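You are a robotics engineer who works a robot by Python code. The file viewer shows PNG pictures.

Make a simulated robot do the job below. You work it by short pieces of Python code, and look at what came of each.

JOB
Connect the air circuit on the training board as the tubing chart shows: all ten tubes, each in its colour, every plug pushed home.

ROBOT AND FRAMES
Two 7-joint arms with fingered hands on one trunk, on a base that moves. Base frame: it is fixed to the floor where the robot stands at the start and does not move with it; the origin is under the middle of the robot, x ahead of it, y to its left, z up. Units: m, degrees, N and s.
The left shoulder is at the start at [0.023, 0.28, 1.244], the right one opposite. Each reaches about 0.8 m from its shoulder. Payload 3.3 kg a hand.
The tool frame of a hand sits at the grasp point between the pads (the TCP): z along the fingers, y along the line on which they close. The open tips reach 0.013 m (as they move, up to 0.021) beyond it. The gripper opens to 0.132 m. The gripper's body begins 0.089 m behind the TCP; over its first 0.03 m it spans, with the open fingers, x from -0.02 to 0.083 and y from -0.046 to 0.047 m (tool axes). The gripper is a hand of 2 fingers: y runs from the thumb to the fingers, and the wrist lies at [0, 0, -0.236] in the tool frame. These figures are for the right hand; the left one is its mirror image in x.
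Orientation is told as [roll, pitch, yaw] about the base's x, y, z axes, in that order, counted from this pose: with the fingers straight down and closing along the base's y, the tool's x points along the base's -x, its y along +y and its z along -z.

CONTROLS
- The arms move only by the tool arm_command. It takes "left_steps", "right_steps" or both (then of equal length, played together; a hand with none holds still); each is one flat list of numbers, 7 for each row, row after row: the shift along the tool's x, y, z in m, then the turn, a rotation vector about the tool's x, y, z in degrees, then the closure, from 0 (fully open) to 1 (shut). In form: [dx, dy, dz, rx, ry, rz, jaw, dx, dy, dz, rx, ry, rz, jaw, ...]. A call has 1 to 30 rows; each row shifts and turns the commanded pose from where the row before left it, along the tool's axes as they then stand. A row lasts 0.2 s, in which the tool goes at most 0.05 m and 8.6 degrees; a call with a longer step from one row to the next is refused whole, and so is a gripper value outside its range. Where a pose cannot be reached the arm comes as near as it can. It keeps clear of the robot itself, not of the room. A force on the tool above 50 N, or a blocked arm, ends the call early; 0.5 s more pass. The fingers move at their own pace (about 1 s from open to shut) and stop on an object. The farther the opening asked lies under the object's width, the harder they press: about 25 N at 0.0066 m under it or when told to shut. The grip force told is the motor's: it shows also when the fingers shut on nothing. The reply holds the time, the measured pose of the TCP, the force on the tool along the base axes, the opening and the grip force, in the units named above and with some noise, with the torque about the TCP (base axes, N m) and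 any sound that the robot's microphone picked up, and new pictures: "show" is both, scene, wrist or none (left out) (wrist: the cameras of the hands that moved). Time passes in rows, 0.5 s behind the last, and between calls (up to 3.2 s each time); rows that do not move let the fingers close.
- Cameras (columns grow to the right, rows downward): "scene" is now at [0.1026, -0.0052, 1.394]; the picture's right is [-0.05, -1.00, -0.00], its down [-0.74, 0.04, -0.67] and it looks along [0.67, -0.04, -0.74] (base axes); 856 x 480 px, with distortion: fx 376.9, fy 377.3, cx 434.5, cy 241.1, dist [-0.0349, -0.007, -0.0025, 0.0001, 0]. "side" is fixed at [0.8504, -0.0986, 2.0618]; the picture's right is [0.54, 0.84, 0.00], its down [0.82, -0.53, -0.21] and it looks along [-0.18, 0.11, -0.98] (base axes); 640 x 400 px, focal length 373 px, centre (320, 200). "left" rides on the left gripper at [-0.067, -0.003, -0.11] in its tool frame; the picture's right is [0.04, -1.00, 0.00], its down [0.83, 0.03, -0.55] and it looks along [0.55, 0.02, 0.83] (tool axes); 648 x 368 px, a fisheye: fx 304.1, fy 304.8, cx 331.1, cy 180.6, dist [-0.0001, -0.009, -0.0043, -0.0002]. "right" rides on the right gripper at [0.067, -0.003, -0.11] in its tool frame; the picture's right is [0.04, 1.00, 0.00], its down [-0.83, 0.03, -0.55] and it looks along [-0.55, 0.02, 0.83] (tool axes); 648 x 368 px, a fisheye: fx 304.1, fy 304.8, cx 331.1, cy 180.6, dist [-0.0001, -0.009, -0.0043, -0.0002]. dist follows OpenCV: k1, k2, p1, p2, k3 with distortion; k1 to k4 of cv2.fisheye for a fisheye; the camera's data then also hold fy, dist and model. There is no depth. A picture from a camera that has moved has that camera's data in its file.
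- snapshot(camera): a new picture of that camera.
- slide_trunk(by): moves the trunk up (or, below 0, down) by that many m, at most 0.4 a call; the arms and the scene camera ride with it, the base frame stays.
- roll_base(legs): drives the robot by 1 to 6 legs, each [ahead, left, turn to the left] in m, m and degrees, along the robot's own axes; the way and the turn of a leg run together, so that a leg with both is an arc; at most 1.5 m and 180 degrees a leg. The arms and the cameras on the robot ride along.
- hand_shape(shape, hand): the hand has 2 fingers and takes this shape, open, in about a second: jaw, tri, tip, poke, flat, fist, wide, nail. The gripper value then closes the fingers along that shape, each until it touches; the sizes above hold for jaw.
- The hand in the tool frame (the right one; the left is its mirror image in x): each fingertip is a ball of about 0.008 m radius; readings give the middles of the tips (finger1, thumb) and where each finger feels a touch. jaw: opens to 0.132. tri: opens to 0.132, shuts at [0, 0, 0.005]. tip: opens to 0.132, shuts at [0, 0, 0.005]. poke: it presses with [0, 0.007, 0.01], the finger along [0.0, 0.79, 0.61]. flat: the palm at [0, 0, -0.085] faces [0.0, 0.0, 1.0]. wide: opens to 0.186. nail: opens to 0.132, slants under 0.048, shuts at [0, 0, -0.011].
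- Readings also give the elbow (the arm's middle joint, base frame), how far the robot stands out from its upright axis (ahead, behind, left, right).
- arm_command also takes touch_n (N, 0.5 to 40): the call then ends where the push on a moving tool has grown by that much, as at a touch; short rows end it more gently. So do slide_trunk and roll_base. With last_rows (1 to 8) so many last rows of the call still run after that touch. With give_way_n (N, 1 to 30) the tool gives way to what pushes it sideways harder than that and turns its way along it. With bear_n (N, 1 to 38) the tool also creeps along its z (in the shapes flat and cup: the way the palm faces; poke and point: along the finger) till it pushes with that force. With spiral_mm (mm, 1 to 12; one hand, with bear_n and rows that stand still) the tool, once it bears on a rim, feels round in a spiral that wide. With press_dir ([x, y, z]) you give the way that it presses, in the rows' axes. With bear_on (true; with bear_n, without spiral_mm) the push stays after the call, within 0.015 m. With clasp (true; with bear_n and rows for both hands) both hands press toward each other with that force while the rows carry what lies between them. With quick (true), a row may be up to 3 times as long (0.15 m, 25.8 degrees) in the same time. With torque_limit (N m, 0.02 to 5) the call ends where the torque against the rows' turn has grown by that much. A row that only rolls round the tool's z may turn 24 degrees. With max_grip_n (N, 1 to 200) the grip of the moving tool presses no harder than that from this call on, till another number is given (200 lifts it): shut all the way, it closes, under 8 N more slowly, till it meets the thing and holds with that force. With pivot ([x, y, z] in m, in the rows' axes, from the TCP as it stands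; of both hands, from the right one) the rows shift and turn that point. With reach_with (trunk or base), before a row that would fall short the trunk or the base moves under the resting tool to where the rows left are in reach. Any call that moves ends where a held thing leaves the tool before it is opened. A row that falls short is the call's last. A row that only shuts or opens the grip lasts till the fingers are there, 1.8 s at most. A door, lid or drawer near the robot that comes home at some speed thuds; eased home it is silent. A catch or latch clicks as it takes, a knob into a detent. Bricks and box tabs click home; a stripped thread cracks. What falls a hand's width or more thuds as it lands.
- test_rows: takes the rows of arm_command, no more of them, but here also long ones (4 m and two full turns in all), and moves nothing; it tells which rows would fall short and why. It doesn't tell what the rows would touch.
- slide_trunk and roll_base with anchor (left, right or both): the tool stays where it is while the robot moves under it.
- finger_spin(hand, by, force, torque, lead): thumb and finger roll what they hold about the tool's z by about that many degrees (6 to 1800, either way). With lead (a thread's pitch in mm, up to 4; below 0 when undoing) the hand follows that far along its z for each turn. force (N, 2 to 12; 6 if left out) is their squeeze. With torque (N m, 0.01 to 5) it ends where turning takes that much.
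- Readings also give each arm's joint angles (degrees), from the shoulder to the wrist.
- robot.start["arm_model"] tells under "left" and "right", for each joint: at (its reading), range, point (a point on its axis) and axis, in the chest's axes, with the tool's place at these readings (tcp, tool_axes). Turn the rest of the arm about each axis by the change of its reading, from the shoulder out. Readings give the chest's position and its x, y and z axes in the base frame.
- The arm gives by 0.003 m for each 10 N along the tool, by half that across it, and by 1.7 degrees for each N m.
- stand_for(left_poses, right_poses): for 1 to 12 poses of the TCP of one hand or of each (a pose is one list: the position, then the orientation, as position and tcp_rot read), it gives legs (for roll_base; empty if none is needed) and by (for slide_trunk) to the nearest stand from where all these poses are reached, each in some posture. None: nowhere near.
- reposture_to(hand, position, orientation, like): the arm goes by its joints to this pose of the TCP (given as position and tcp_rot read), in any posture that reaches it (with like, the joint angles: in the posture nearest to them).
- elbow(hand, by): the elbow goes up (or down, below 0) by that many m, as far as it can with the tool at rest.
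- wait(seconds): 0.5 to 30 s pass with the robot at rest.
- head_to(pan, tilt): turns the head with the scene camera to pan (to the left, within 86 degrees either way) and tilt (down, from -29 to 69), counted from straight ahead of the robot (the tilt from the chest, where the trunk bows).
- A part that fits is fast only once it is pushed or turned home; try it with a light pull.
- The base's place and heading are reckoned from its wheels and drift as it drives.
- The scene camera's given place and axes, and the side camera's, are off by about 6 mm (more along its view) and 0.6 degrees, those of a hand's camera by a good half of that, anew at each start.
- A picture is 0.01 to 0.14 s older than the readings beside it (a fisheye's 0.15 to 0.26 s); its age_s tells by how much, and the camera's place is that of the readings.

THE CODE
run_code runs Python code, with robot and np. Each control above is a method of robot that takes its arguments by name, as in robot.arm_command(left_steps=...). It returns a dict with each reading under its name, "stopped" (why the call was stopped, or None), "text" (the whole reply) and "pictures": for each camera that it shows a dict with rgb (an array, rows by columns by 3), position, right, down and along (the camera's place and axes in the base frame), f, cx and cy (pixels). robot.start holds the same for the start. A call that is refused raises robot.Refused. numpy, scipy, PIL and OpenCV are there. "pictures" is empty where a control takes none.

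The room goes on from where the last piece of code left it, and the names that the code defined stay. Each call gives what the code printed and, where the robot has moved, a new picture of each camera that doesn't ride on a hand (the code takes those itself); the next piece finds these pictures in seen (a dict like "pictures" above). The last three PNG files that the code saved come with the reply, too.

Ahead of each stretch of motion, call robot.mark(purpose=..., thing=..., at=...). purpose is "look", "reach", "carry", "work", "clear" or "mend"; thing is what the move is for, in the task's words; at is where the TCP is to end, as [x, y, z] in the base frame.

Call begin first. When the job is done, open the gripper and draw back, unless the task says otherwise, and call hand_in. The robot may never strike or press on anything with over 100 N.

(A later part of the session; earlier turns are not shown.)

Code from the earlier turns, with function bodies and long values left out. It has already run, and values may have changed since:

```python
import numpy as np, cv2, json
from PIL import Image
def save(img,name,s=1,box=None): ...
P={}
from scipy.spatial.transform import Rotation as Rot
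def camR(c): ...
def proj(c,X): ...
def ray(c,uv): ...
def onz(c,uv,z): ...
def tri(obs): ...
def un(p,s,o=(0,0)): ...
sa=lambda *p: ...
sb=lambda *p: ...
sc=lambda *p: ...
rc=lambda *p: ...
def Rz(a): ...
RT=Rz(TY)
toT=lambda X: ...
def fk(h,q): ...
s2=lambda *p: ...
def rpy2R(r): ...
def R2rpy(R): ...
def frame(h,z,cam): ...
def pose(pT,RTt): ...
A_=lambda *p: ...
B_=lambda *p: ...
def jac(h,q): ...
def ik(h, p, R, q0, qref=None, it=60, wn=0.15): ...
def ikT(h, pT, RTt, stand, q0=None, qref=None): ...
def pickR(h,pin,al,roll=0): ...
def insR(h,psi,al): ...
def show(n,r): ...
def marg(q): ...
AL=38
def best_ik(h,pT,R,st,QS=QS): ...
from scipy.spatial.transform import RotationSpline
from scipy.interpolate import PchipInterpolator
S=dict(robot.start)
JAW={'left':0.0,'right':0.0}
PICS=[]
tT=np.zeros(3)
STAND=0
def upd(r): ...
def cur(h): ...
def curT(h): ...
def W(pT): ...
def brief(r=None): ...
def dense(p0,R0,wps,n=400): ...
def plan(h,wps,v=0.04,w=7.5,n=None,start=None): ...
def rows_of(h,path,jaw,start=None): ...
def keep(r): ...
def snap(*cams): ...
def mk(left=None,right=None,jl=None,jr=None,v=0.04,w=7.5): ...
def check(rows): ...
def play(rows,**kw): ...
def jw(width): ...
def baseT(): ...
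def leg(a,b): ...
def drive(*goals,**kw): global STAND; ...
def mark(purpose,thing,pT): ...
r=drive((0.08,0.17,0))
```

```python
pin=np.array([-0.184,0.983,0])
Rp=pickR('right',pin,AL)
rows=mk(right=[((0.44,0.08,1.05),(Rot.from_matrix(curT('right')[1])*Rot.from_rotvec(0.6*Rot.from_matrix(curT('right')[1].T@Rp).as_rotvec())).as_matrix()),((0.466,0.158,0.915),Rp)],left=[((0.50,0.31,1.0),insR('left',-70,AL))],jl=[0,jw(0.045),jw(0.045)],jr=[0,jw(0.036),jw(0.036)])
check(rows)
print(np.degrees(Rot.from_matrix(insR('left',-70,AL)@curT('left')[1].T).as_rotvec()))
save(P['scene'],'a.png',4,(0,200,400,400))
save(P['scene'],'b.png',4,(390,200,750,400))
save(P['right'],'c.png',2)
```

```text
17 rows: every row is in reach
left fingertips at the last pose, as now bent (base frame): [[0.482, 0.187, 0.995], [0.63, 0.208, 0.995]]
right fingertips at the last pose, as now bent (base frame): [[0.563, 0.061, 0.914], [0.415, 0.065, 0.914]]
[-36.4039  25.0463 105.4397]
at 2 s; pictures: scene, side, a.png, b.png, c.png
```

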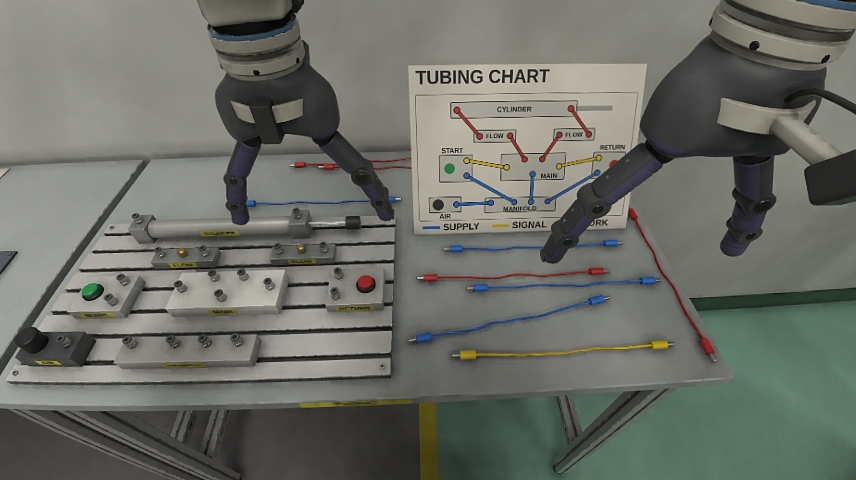

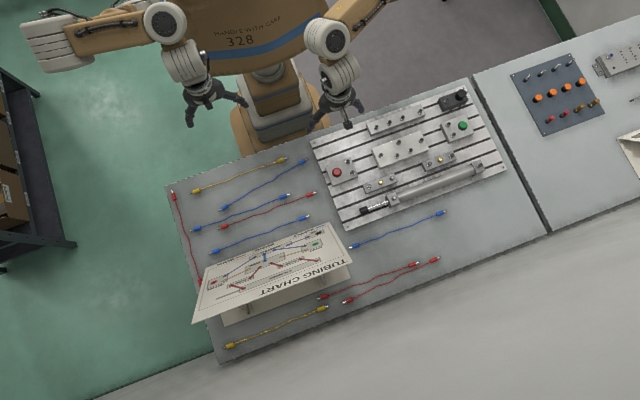

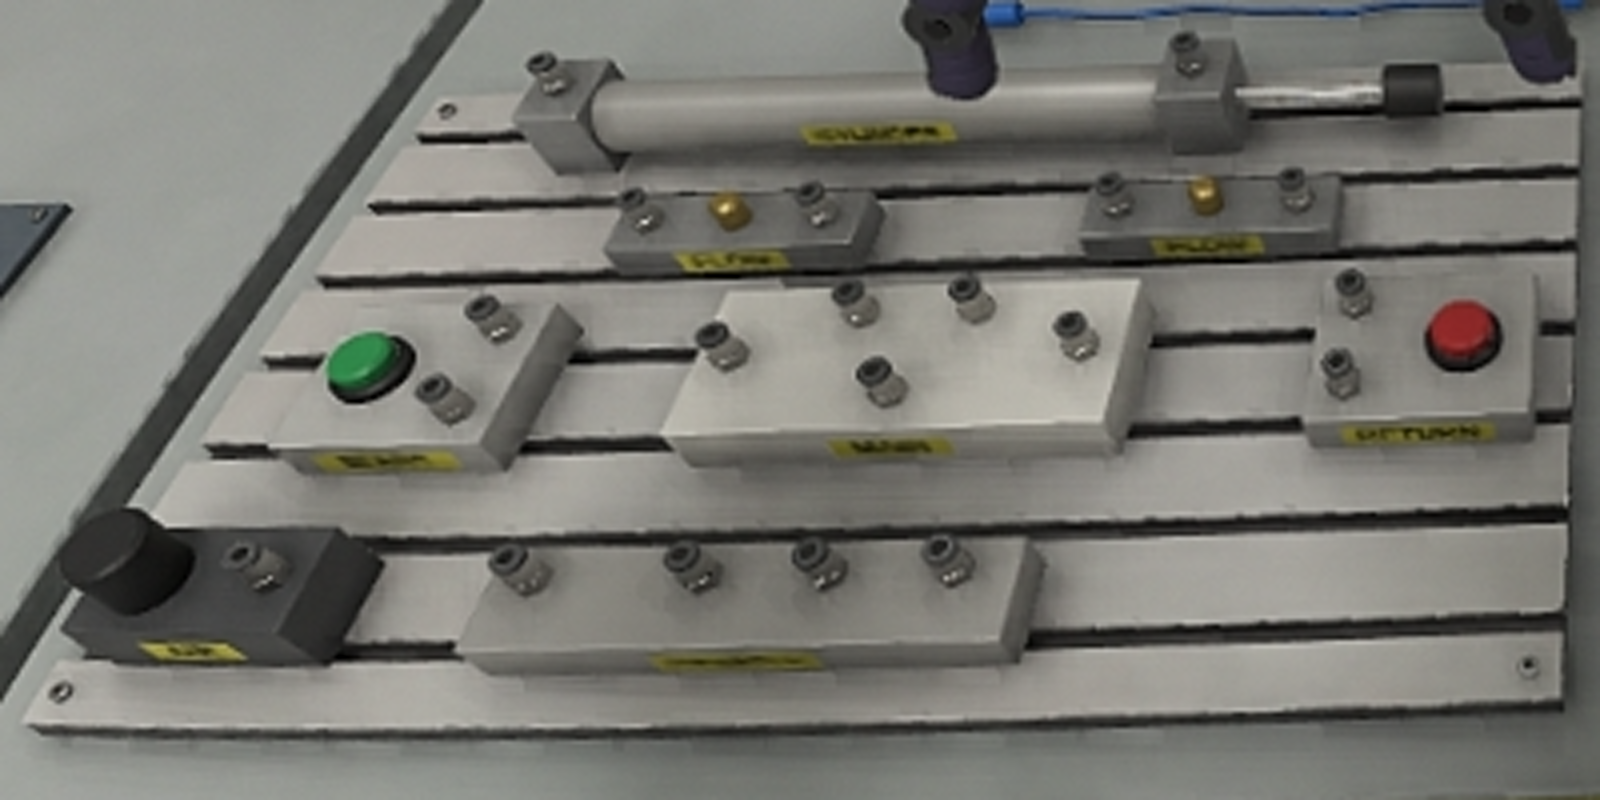

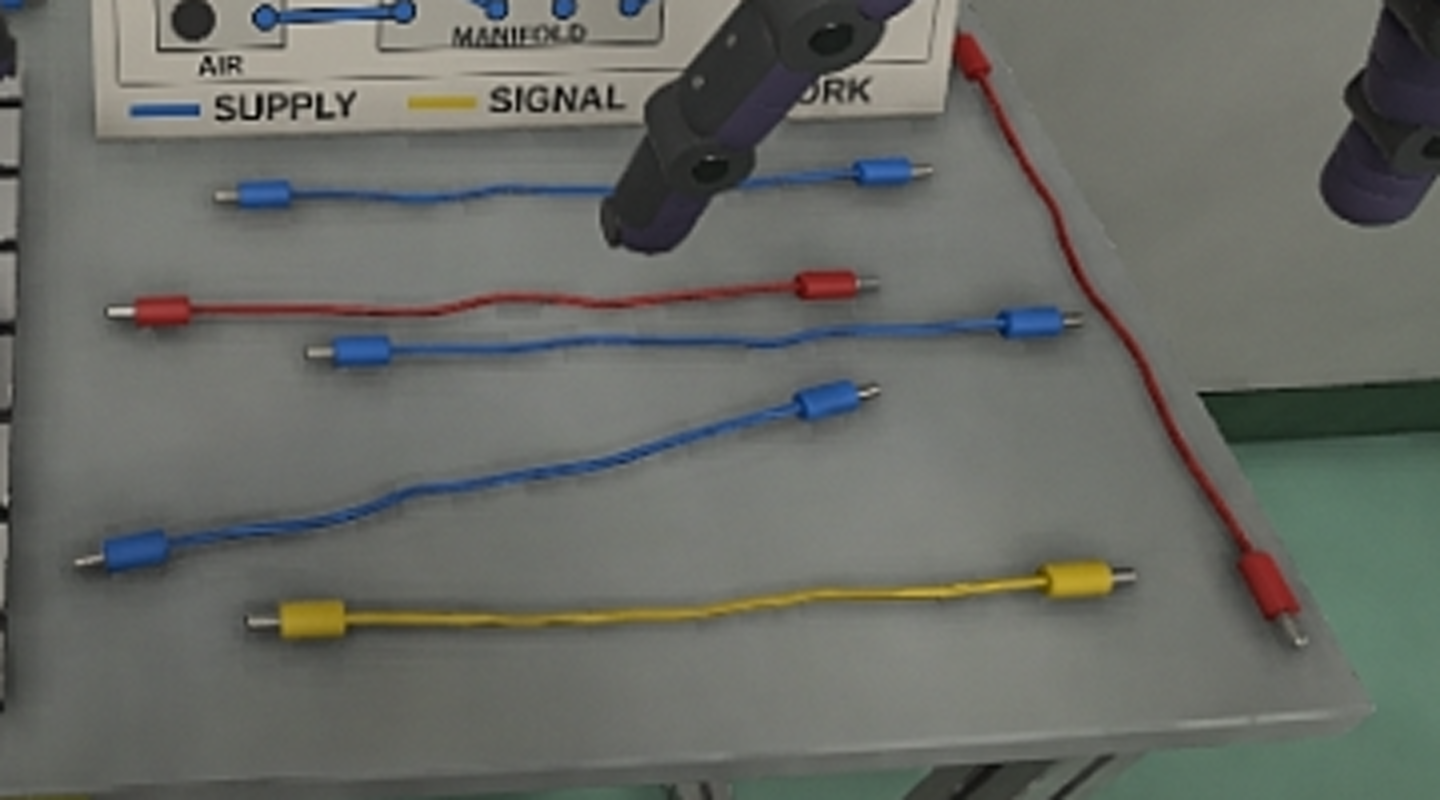

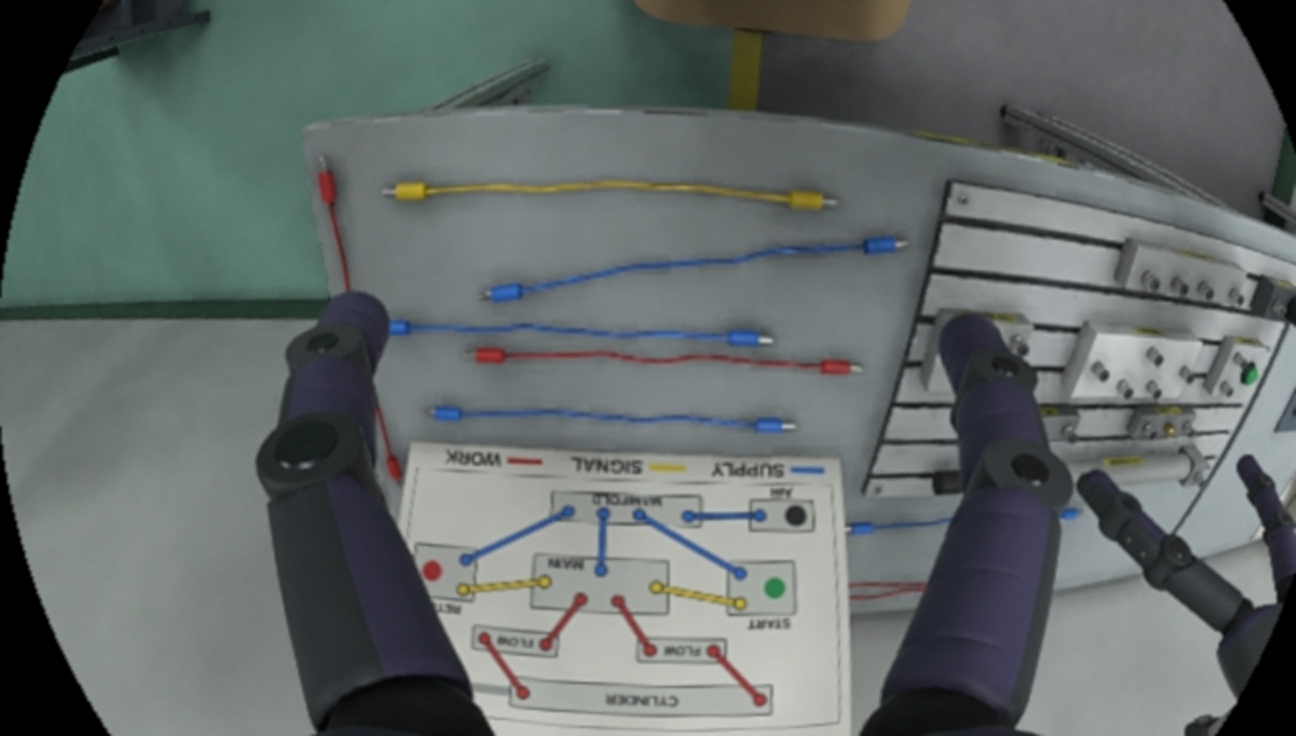

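```python
ID0={c:P[c]['id'] for c in P}
mark('reach','blue tube',(0.466,0.158,0.915))
r=play(rows); brief(); print(S['right_fingertips'],S['left_fingertips'],S['chest position'])
snap('scene','side','left','right')
save(P['left'],'a.png',2); save(P['right'],'b.png',2)
```

```text
t 6.2 stopped: None
left T [0.5006 0.312  1.    ] z [ 0.21 -0.58 -0.78] F [0.5, -1.0, -0.2] w 0.0445 g 0.0 q [ 93  49 -93 112 -50   5  -5]
right T [0.4642 0.1596 0.9168] z [-0.14  0.77 -0.62] F [0.5, 0.5, -0.6] w 0.0353 g 0.0 q [  79   28 -101   87  -32   24  144]
[[-0.0005, 0.026, 0.0063], [-0.0004, -0.0271, 0.0051]] [[0.0005, 0.0303, 0.005], [-0.0005, -0.0315, 0.0051]] [0.1197, 0.1482, 1.243]
at 6 s; pictures: scene, side, a.png, b.png
```

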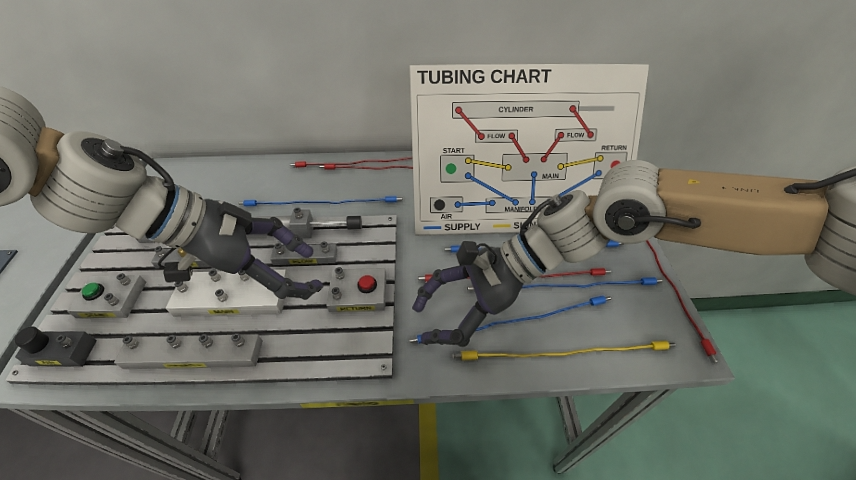

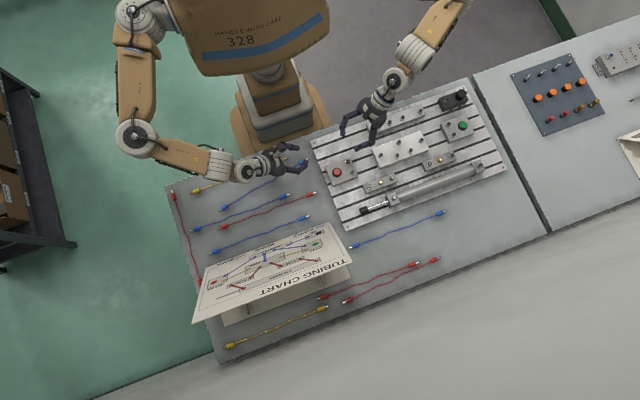

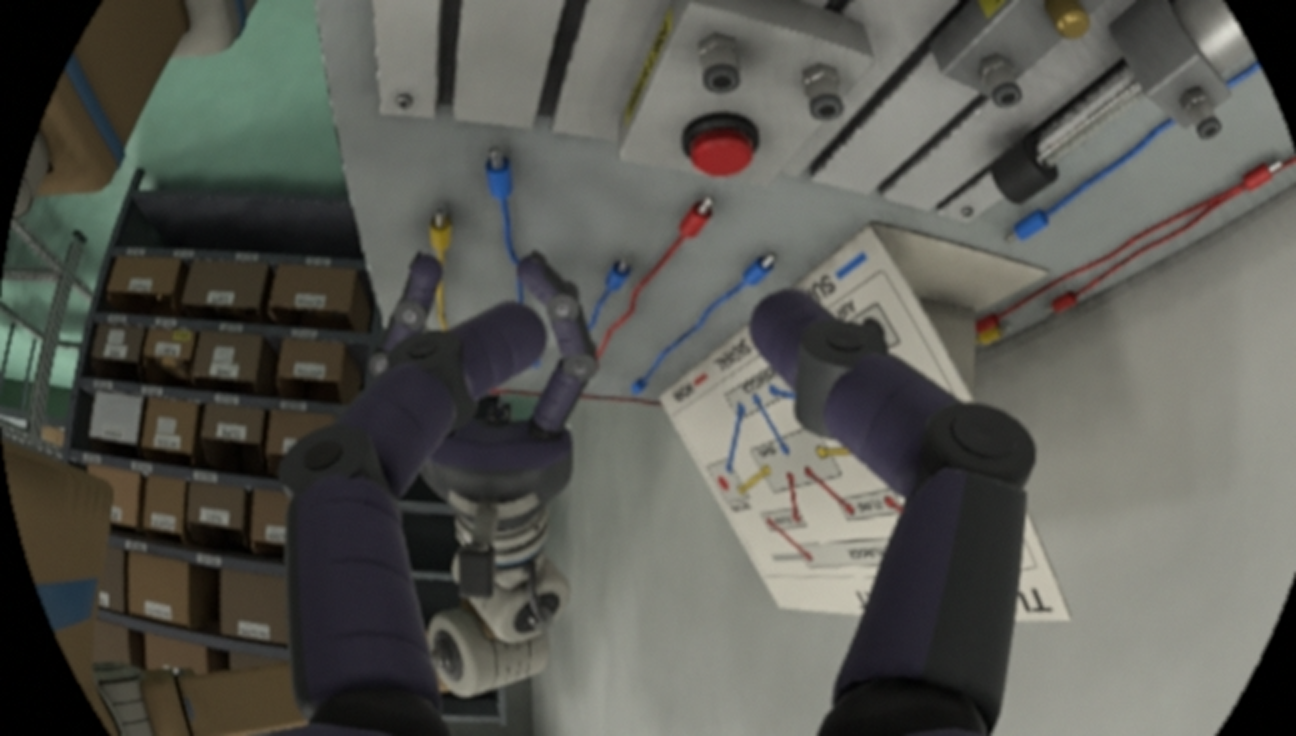

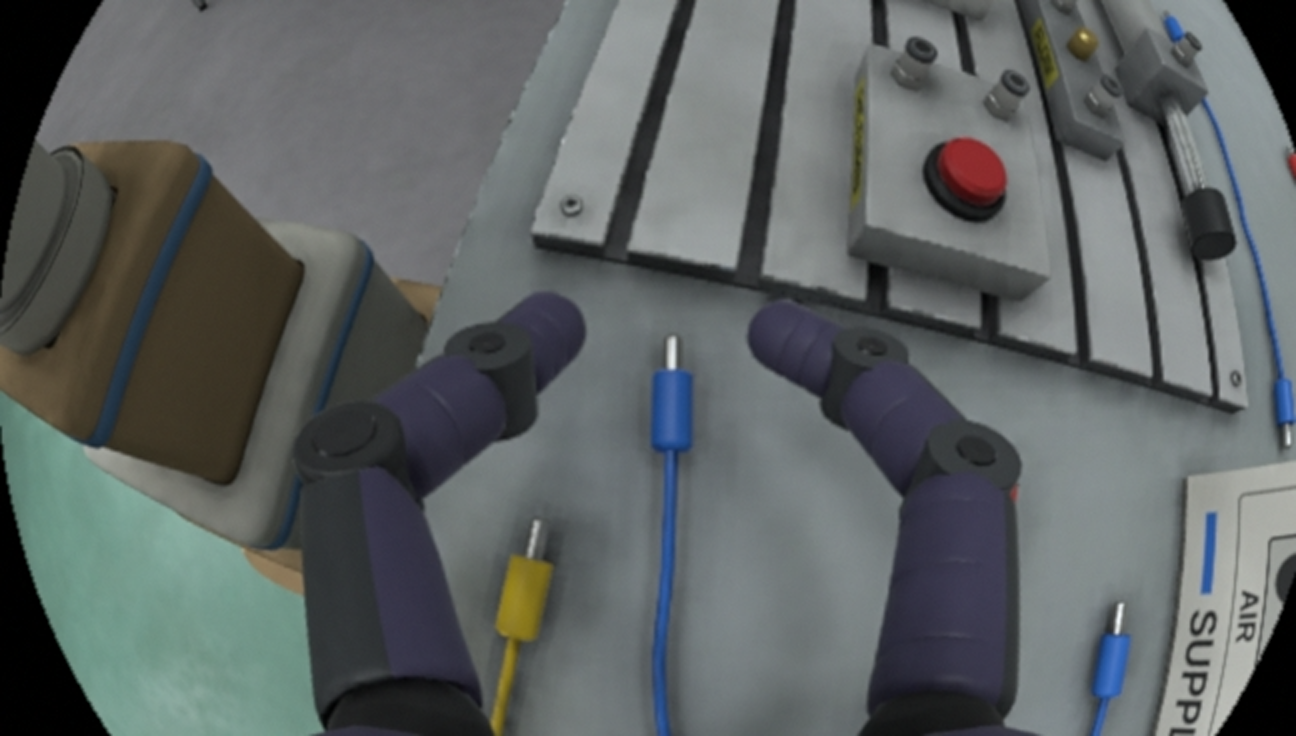

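```python
save(P['left'],'a.png',6,(170,0,450,150))
save(P['right'],'b.png',6,(250,0,540,240))
save(P['left'],'c.png',6,(440,0,648,190))
```

```text
at 6 s; pictures: a.png, b.png, c.png
```

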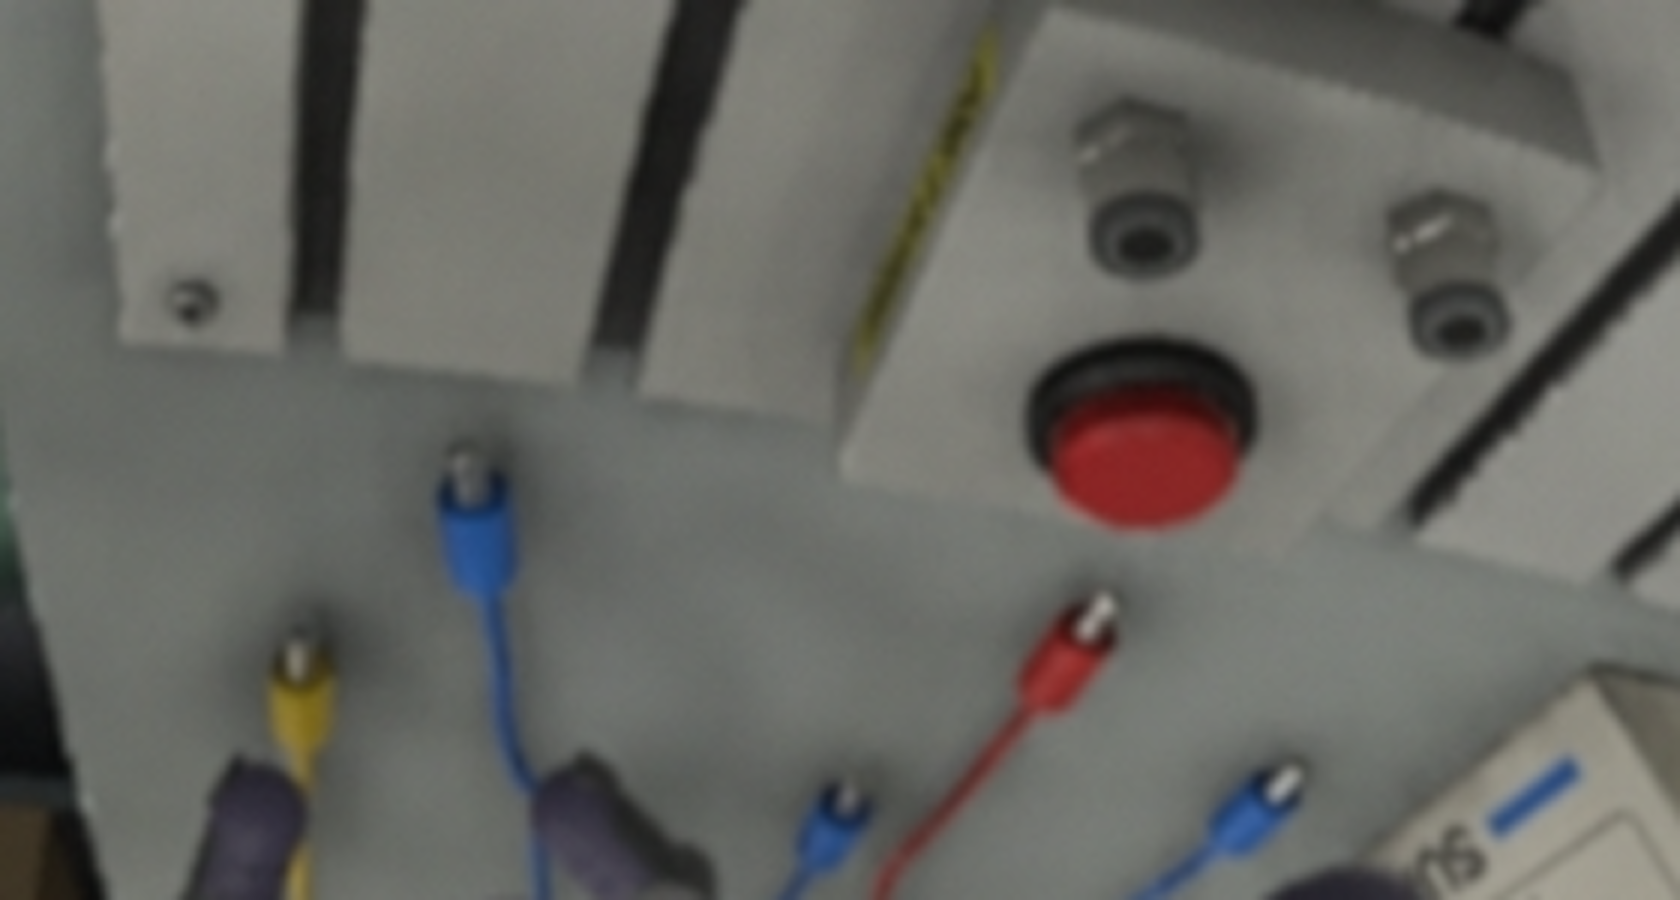

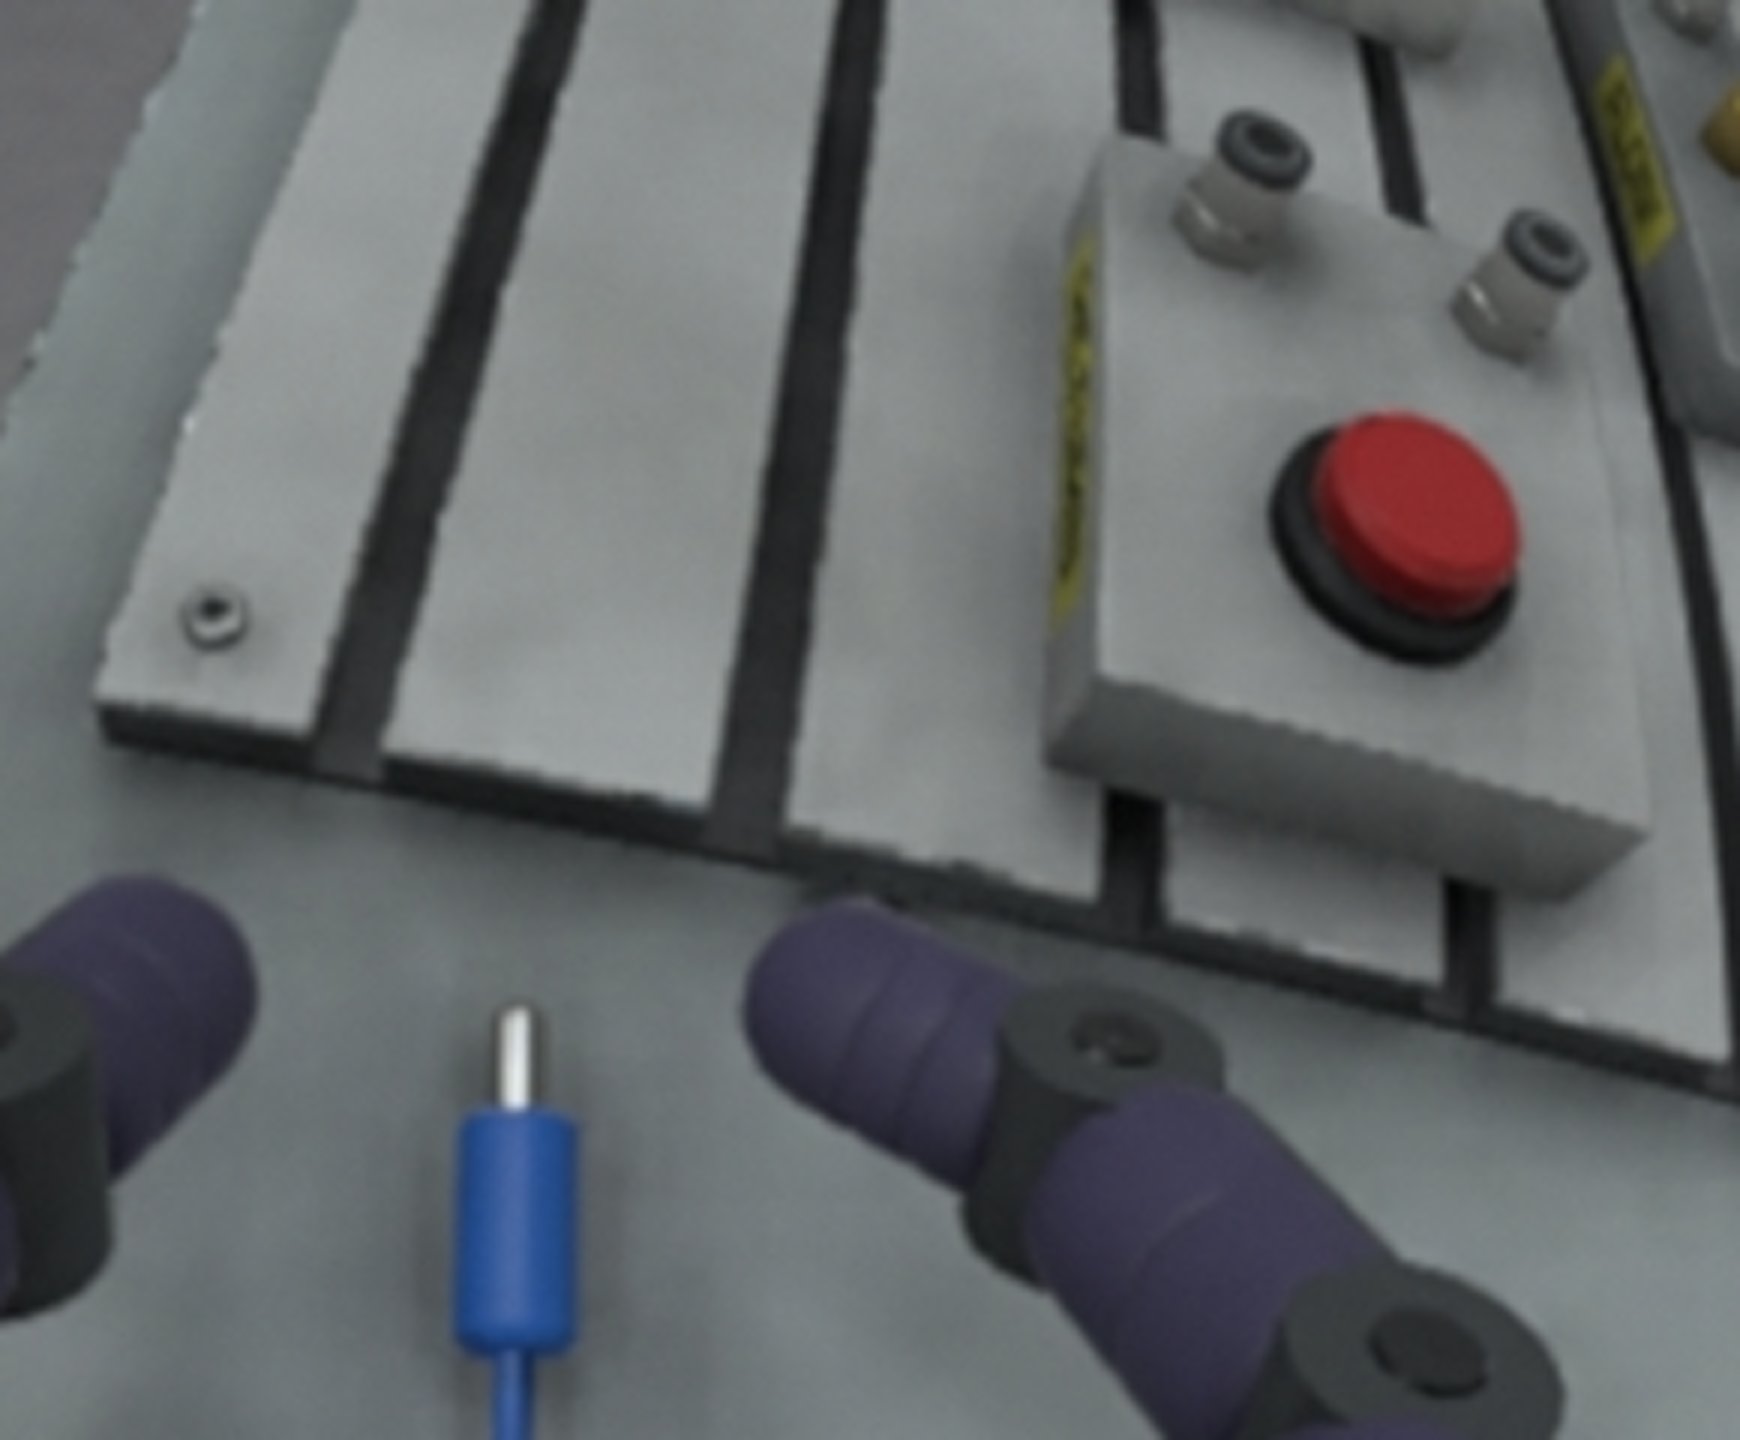

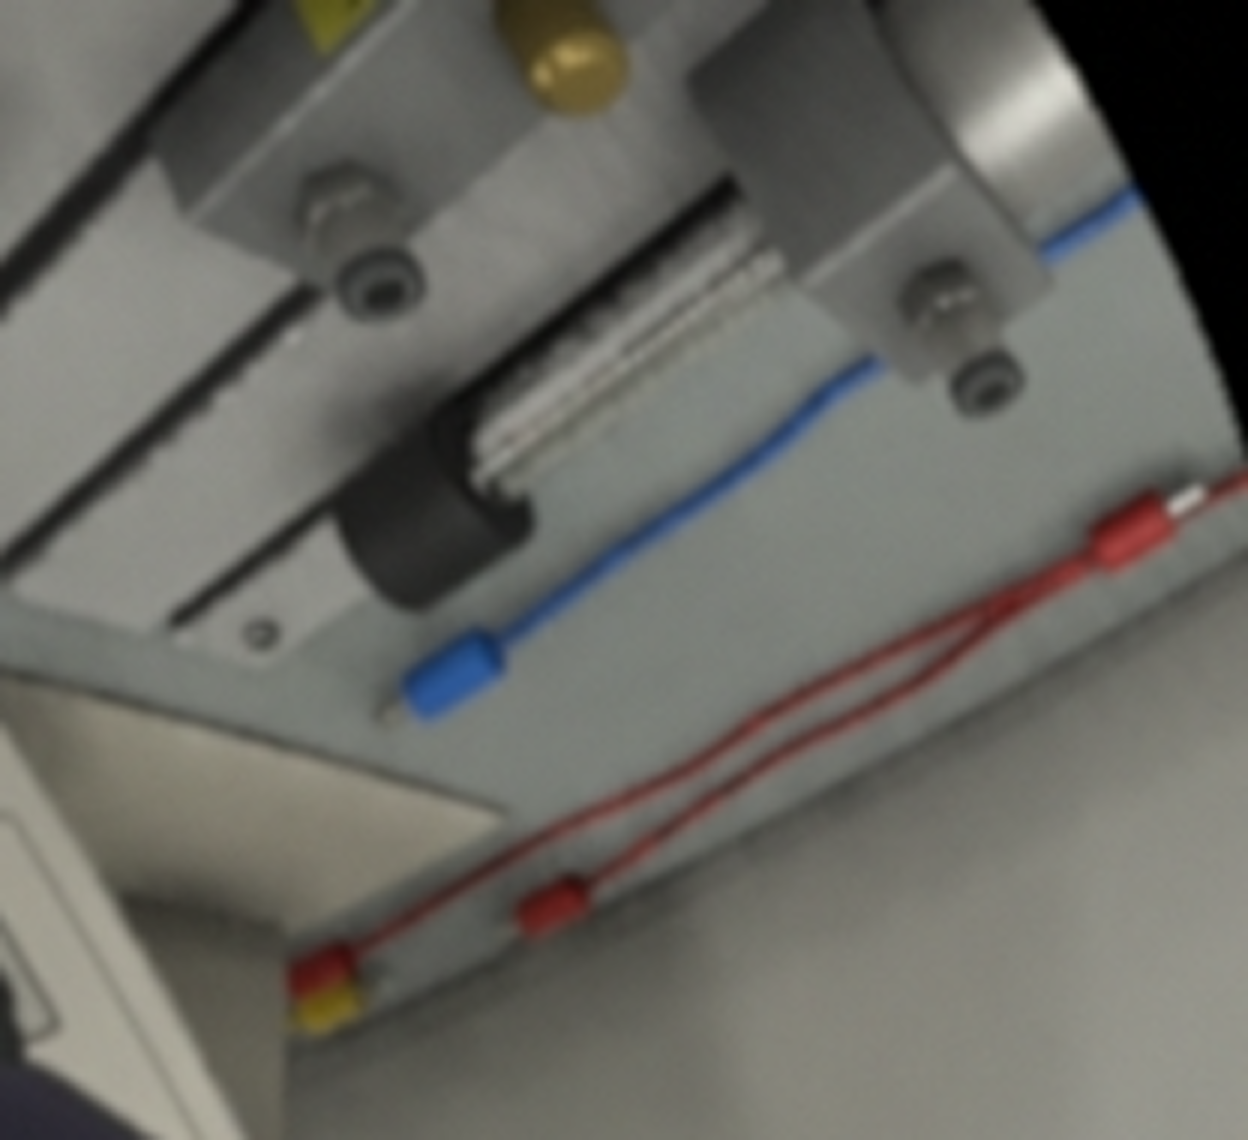

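```python
def circ3(c,X,r,n=48,normal=None):
    d=np.array(X)-c['position'] if normal is None else np.array(normal,float); d=d/np.linalg.norm(d); a=np.cross(d,[0.3,0.5,0.8]); a/=np.linalg.norm(a); b=np.cross(d,a)
    t=np.linspace(0,2*np.pi,n); return proj(c,np.array(X)+r*(np.outer(np.cos(t),a)+np.outer(np.sin(t),b)))
def view(c,box,s,lines=(),pts=(),gain=1.0):
    box=[int(round(b)) for b in box]; img=c['rgb']; pad=200
    img=cv2.copyMakeBorder(img,pad,pad,pad,pad,cv2.BORDER_CONSTANT)
    im=cv2.resize(np.ascontiguousarray(img[box[1]+pad:box[3]+pad,box[0]+pad:box[2]+pad]),None,fx=s,fy=s,interpolation=cv2.INTER_CUBIC)
    im=np.clip(im.astype(float)*gain,0,255).astype(np.uint8)
    f=lambda uv:np.round(((np.array(uv)-box[:2]+.5)*s-.5)*16).astype(np.int32)
    for l in lines: cv2.polylines(im,[f(l)],False,(0,255,0),1,cv2.LINE_AA,4)
    for p in pts: cv2.circle(im,tuple(int(x) for x in f(p)),32,(255,0,255),-1,cv2.LINE_AA,4)
    return im
def tipsW(c,h):
    s=c['S']; return np.array(s[h+'_position'])+np.array(s[h+'_fingertips'])@rpy2R(s[h+'_tcp_rot']).T
ims=[]
for h in ['left','right']:
    c=P[h]; tp=tipsW(c,h); print(h,proj(c,tp))
    ims.append(view(c,(220,130,440,200),7,[circ3(c,t,0.008) for t in tp],proj(c,tp),1.6))
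Image.fromarray(np.vstack(ims)).save('a.png')
c=P['scene']; tp=np.vstack([tipsW(c,'left'),tipsW(c,'right')]); print(proj(c,tp))
Image.fromarray(view(c,(270,230,470,360),8,[circ3(c,t,0.008) for t in tp],[],1.5)).save('b.png')
c=P['left']; tp=tipsW(c,'right'); print(proj(c,tp))
Image.fromarray(view(c,(190,110,300,170),10,[circ3(c,t,0.008) for t in tp],[],1.5)).save('c.png')
```

```text
left [[263.1253 170.1448]
 [401.3416 163.3036]]
right [[389.1047 162.8114]
 [269.0311 159.6648]]
[[321.1971 284.4684]
 [311.9488 251.7238]
 [422.2522 305.8814]
 [430.6426 336.7417]]
[[269.8107 133.7335]
 [215.6184 134.3235]]
at 6 s; pictures: a.png, b.png, c.png
```

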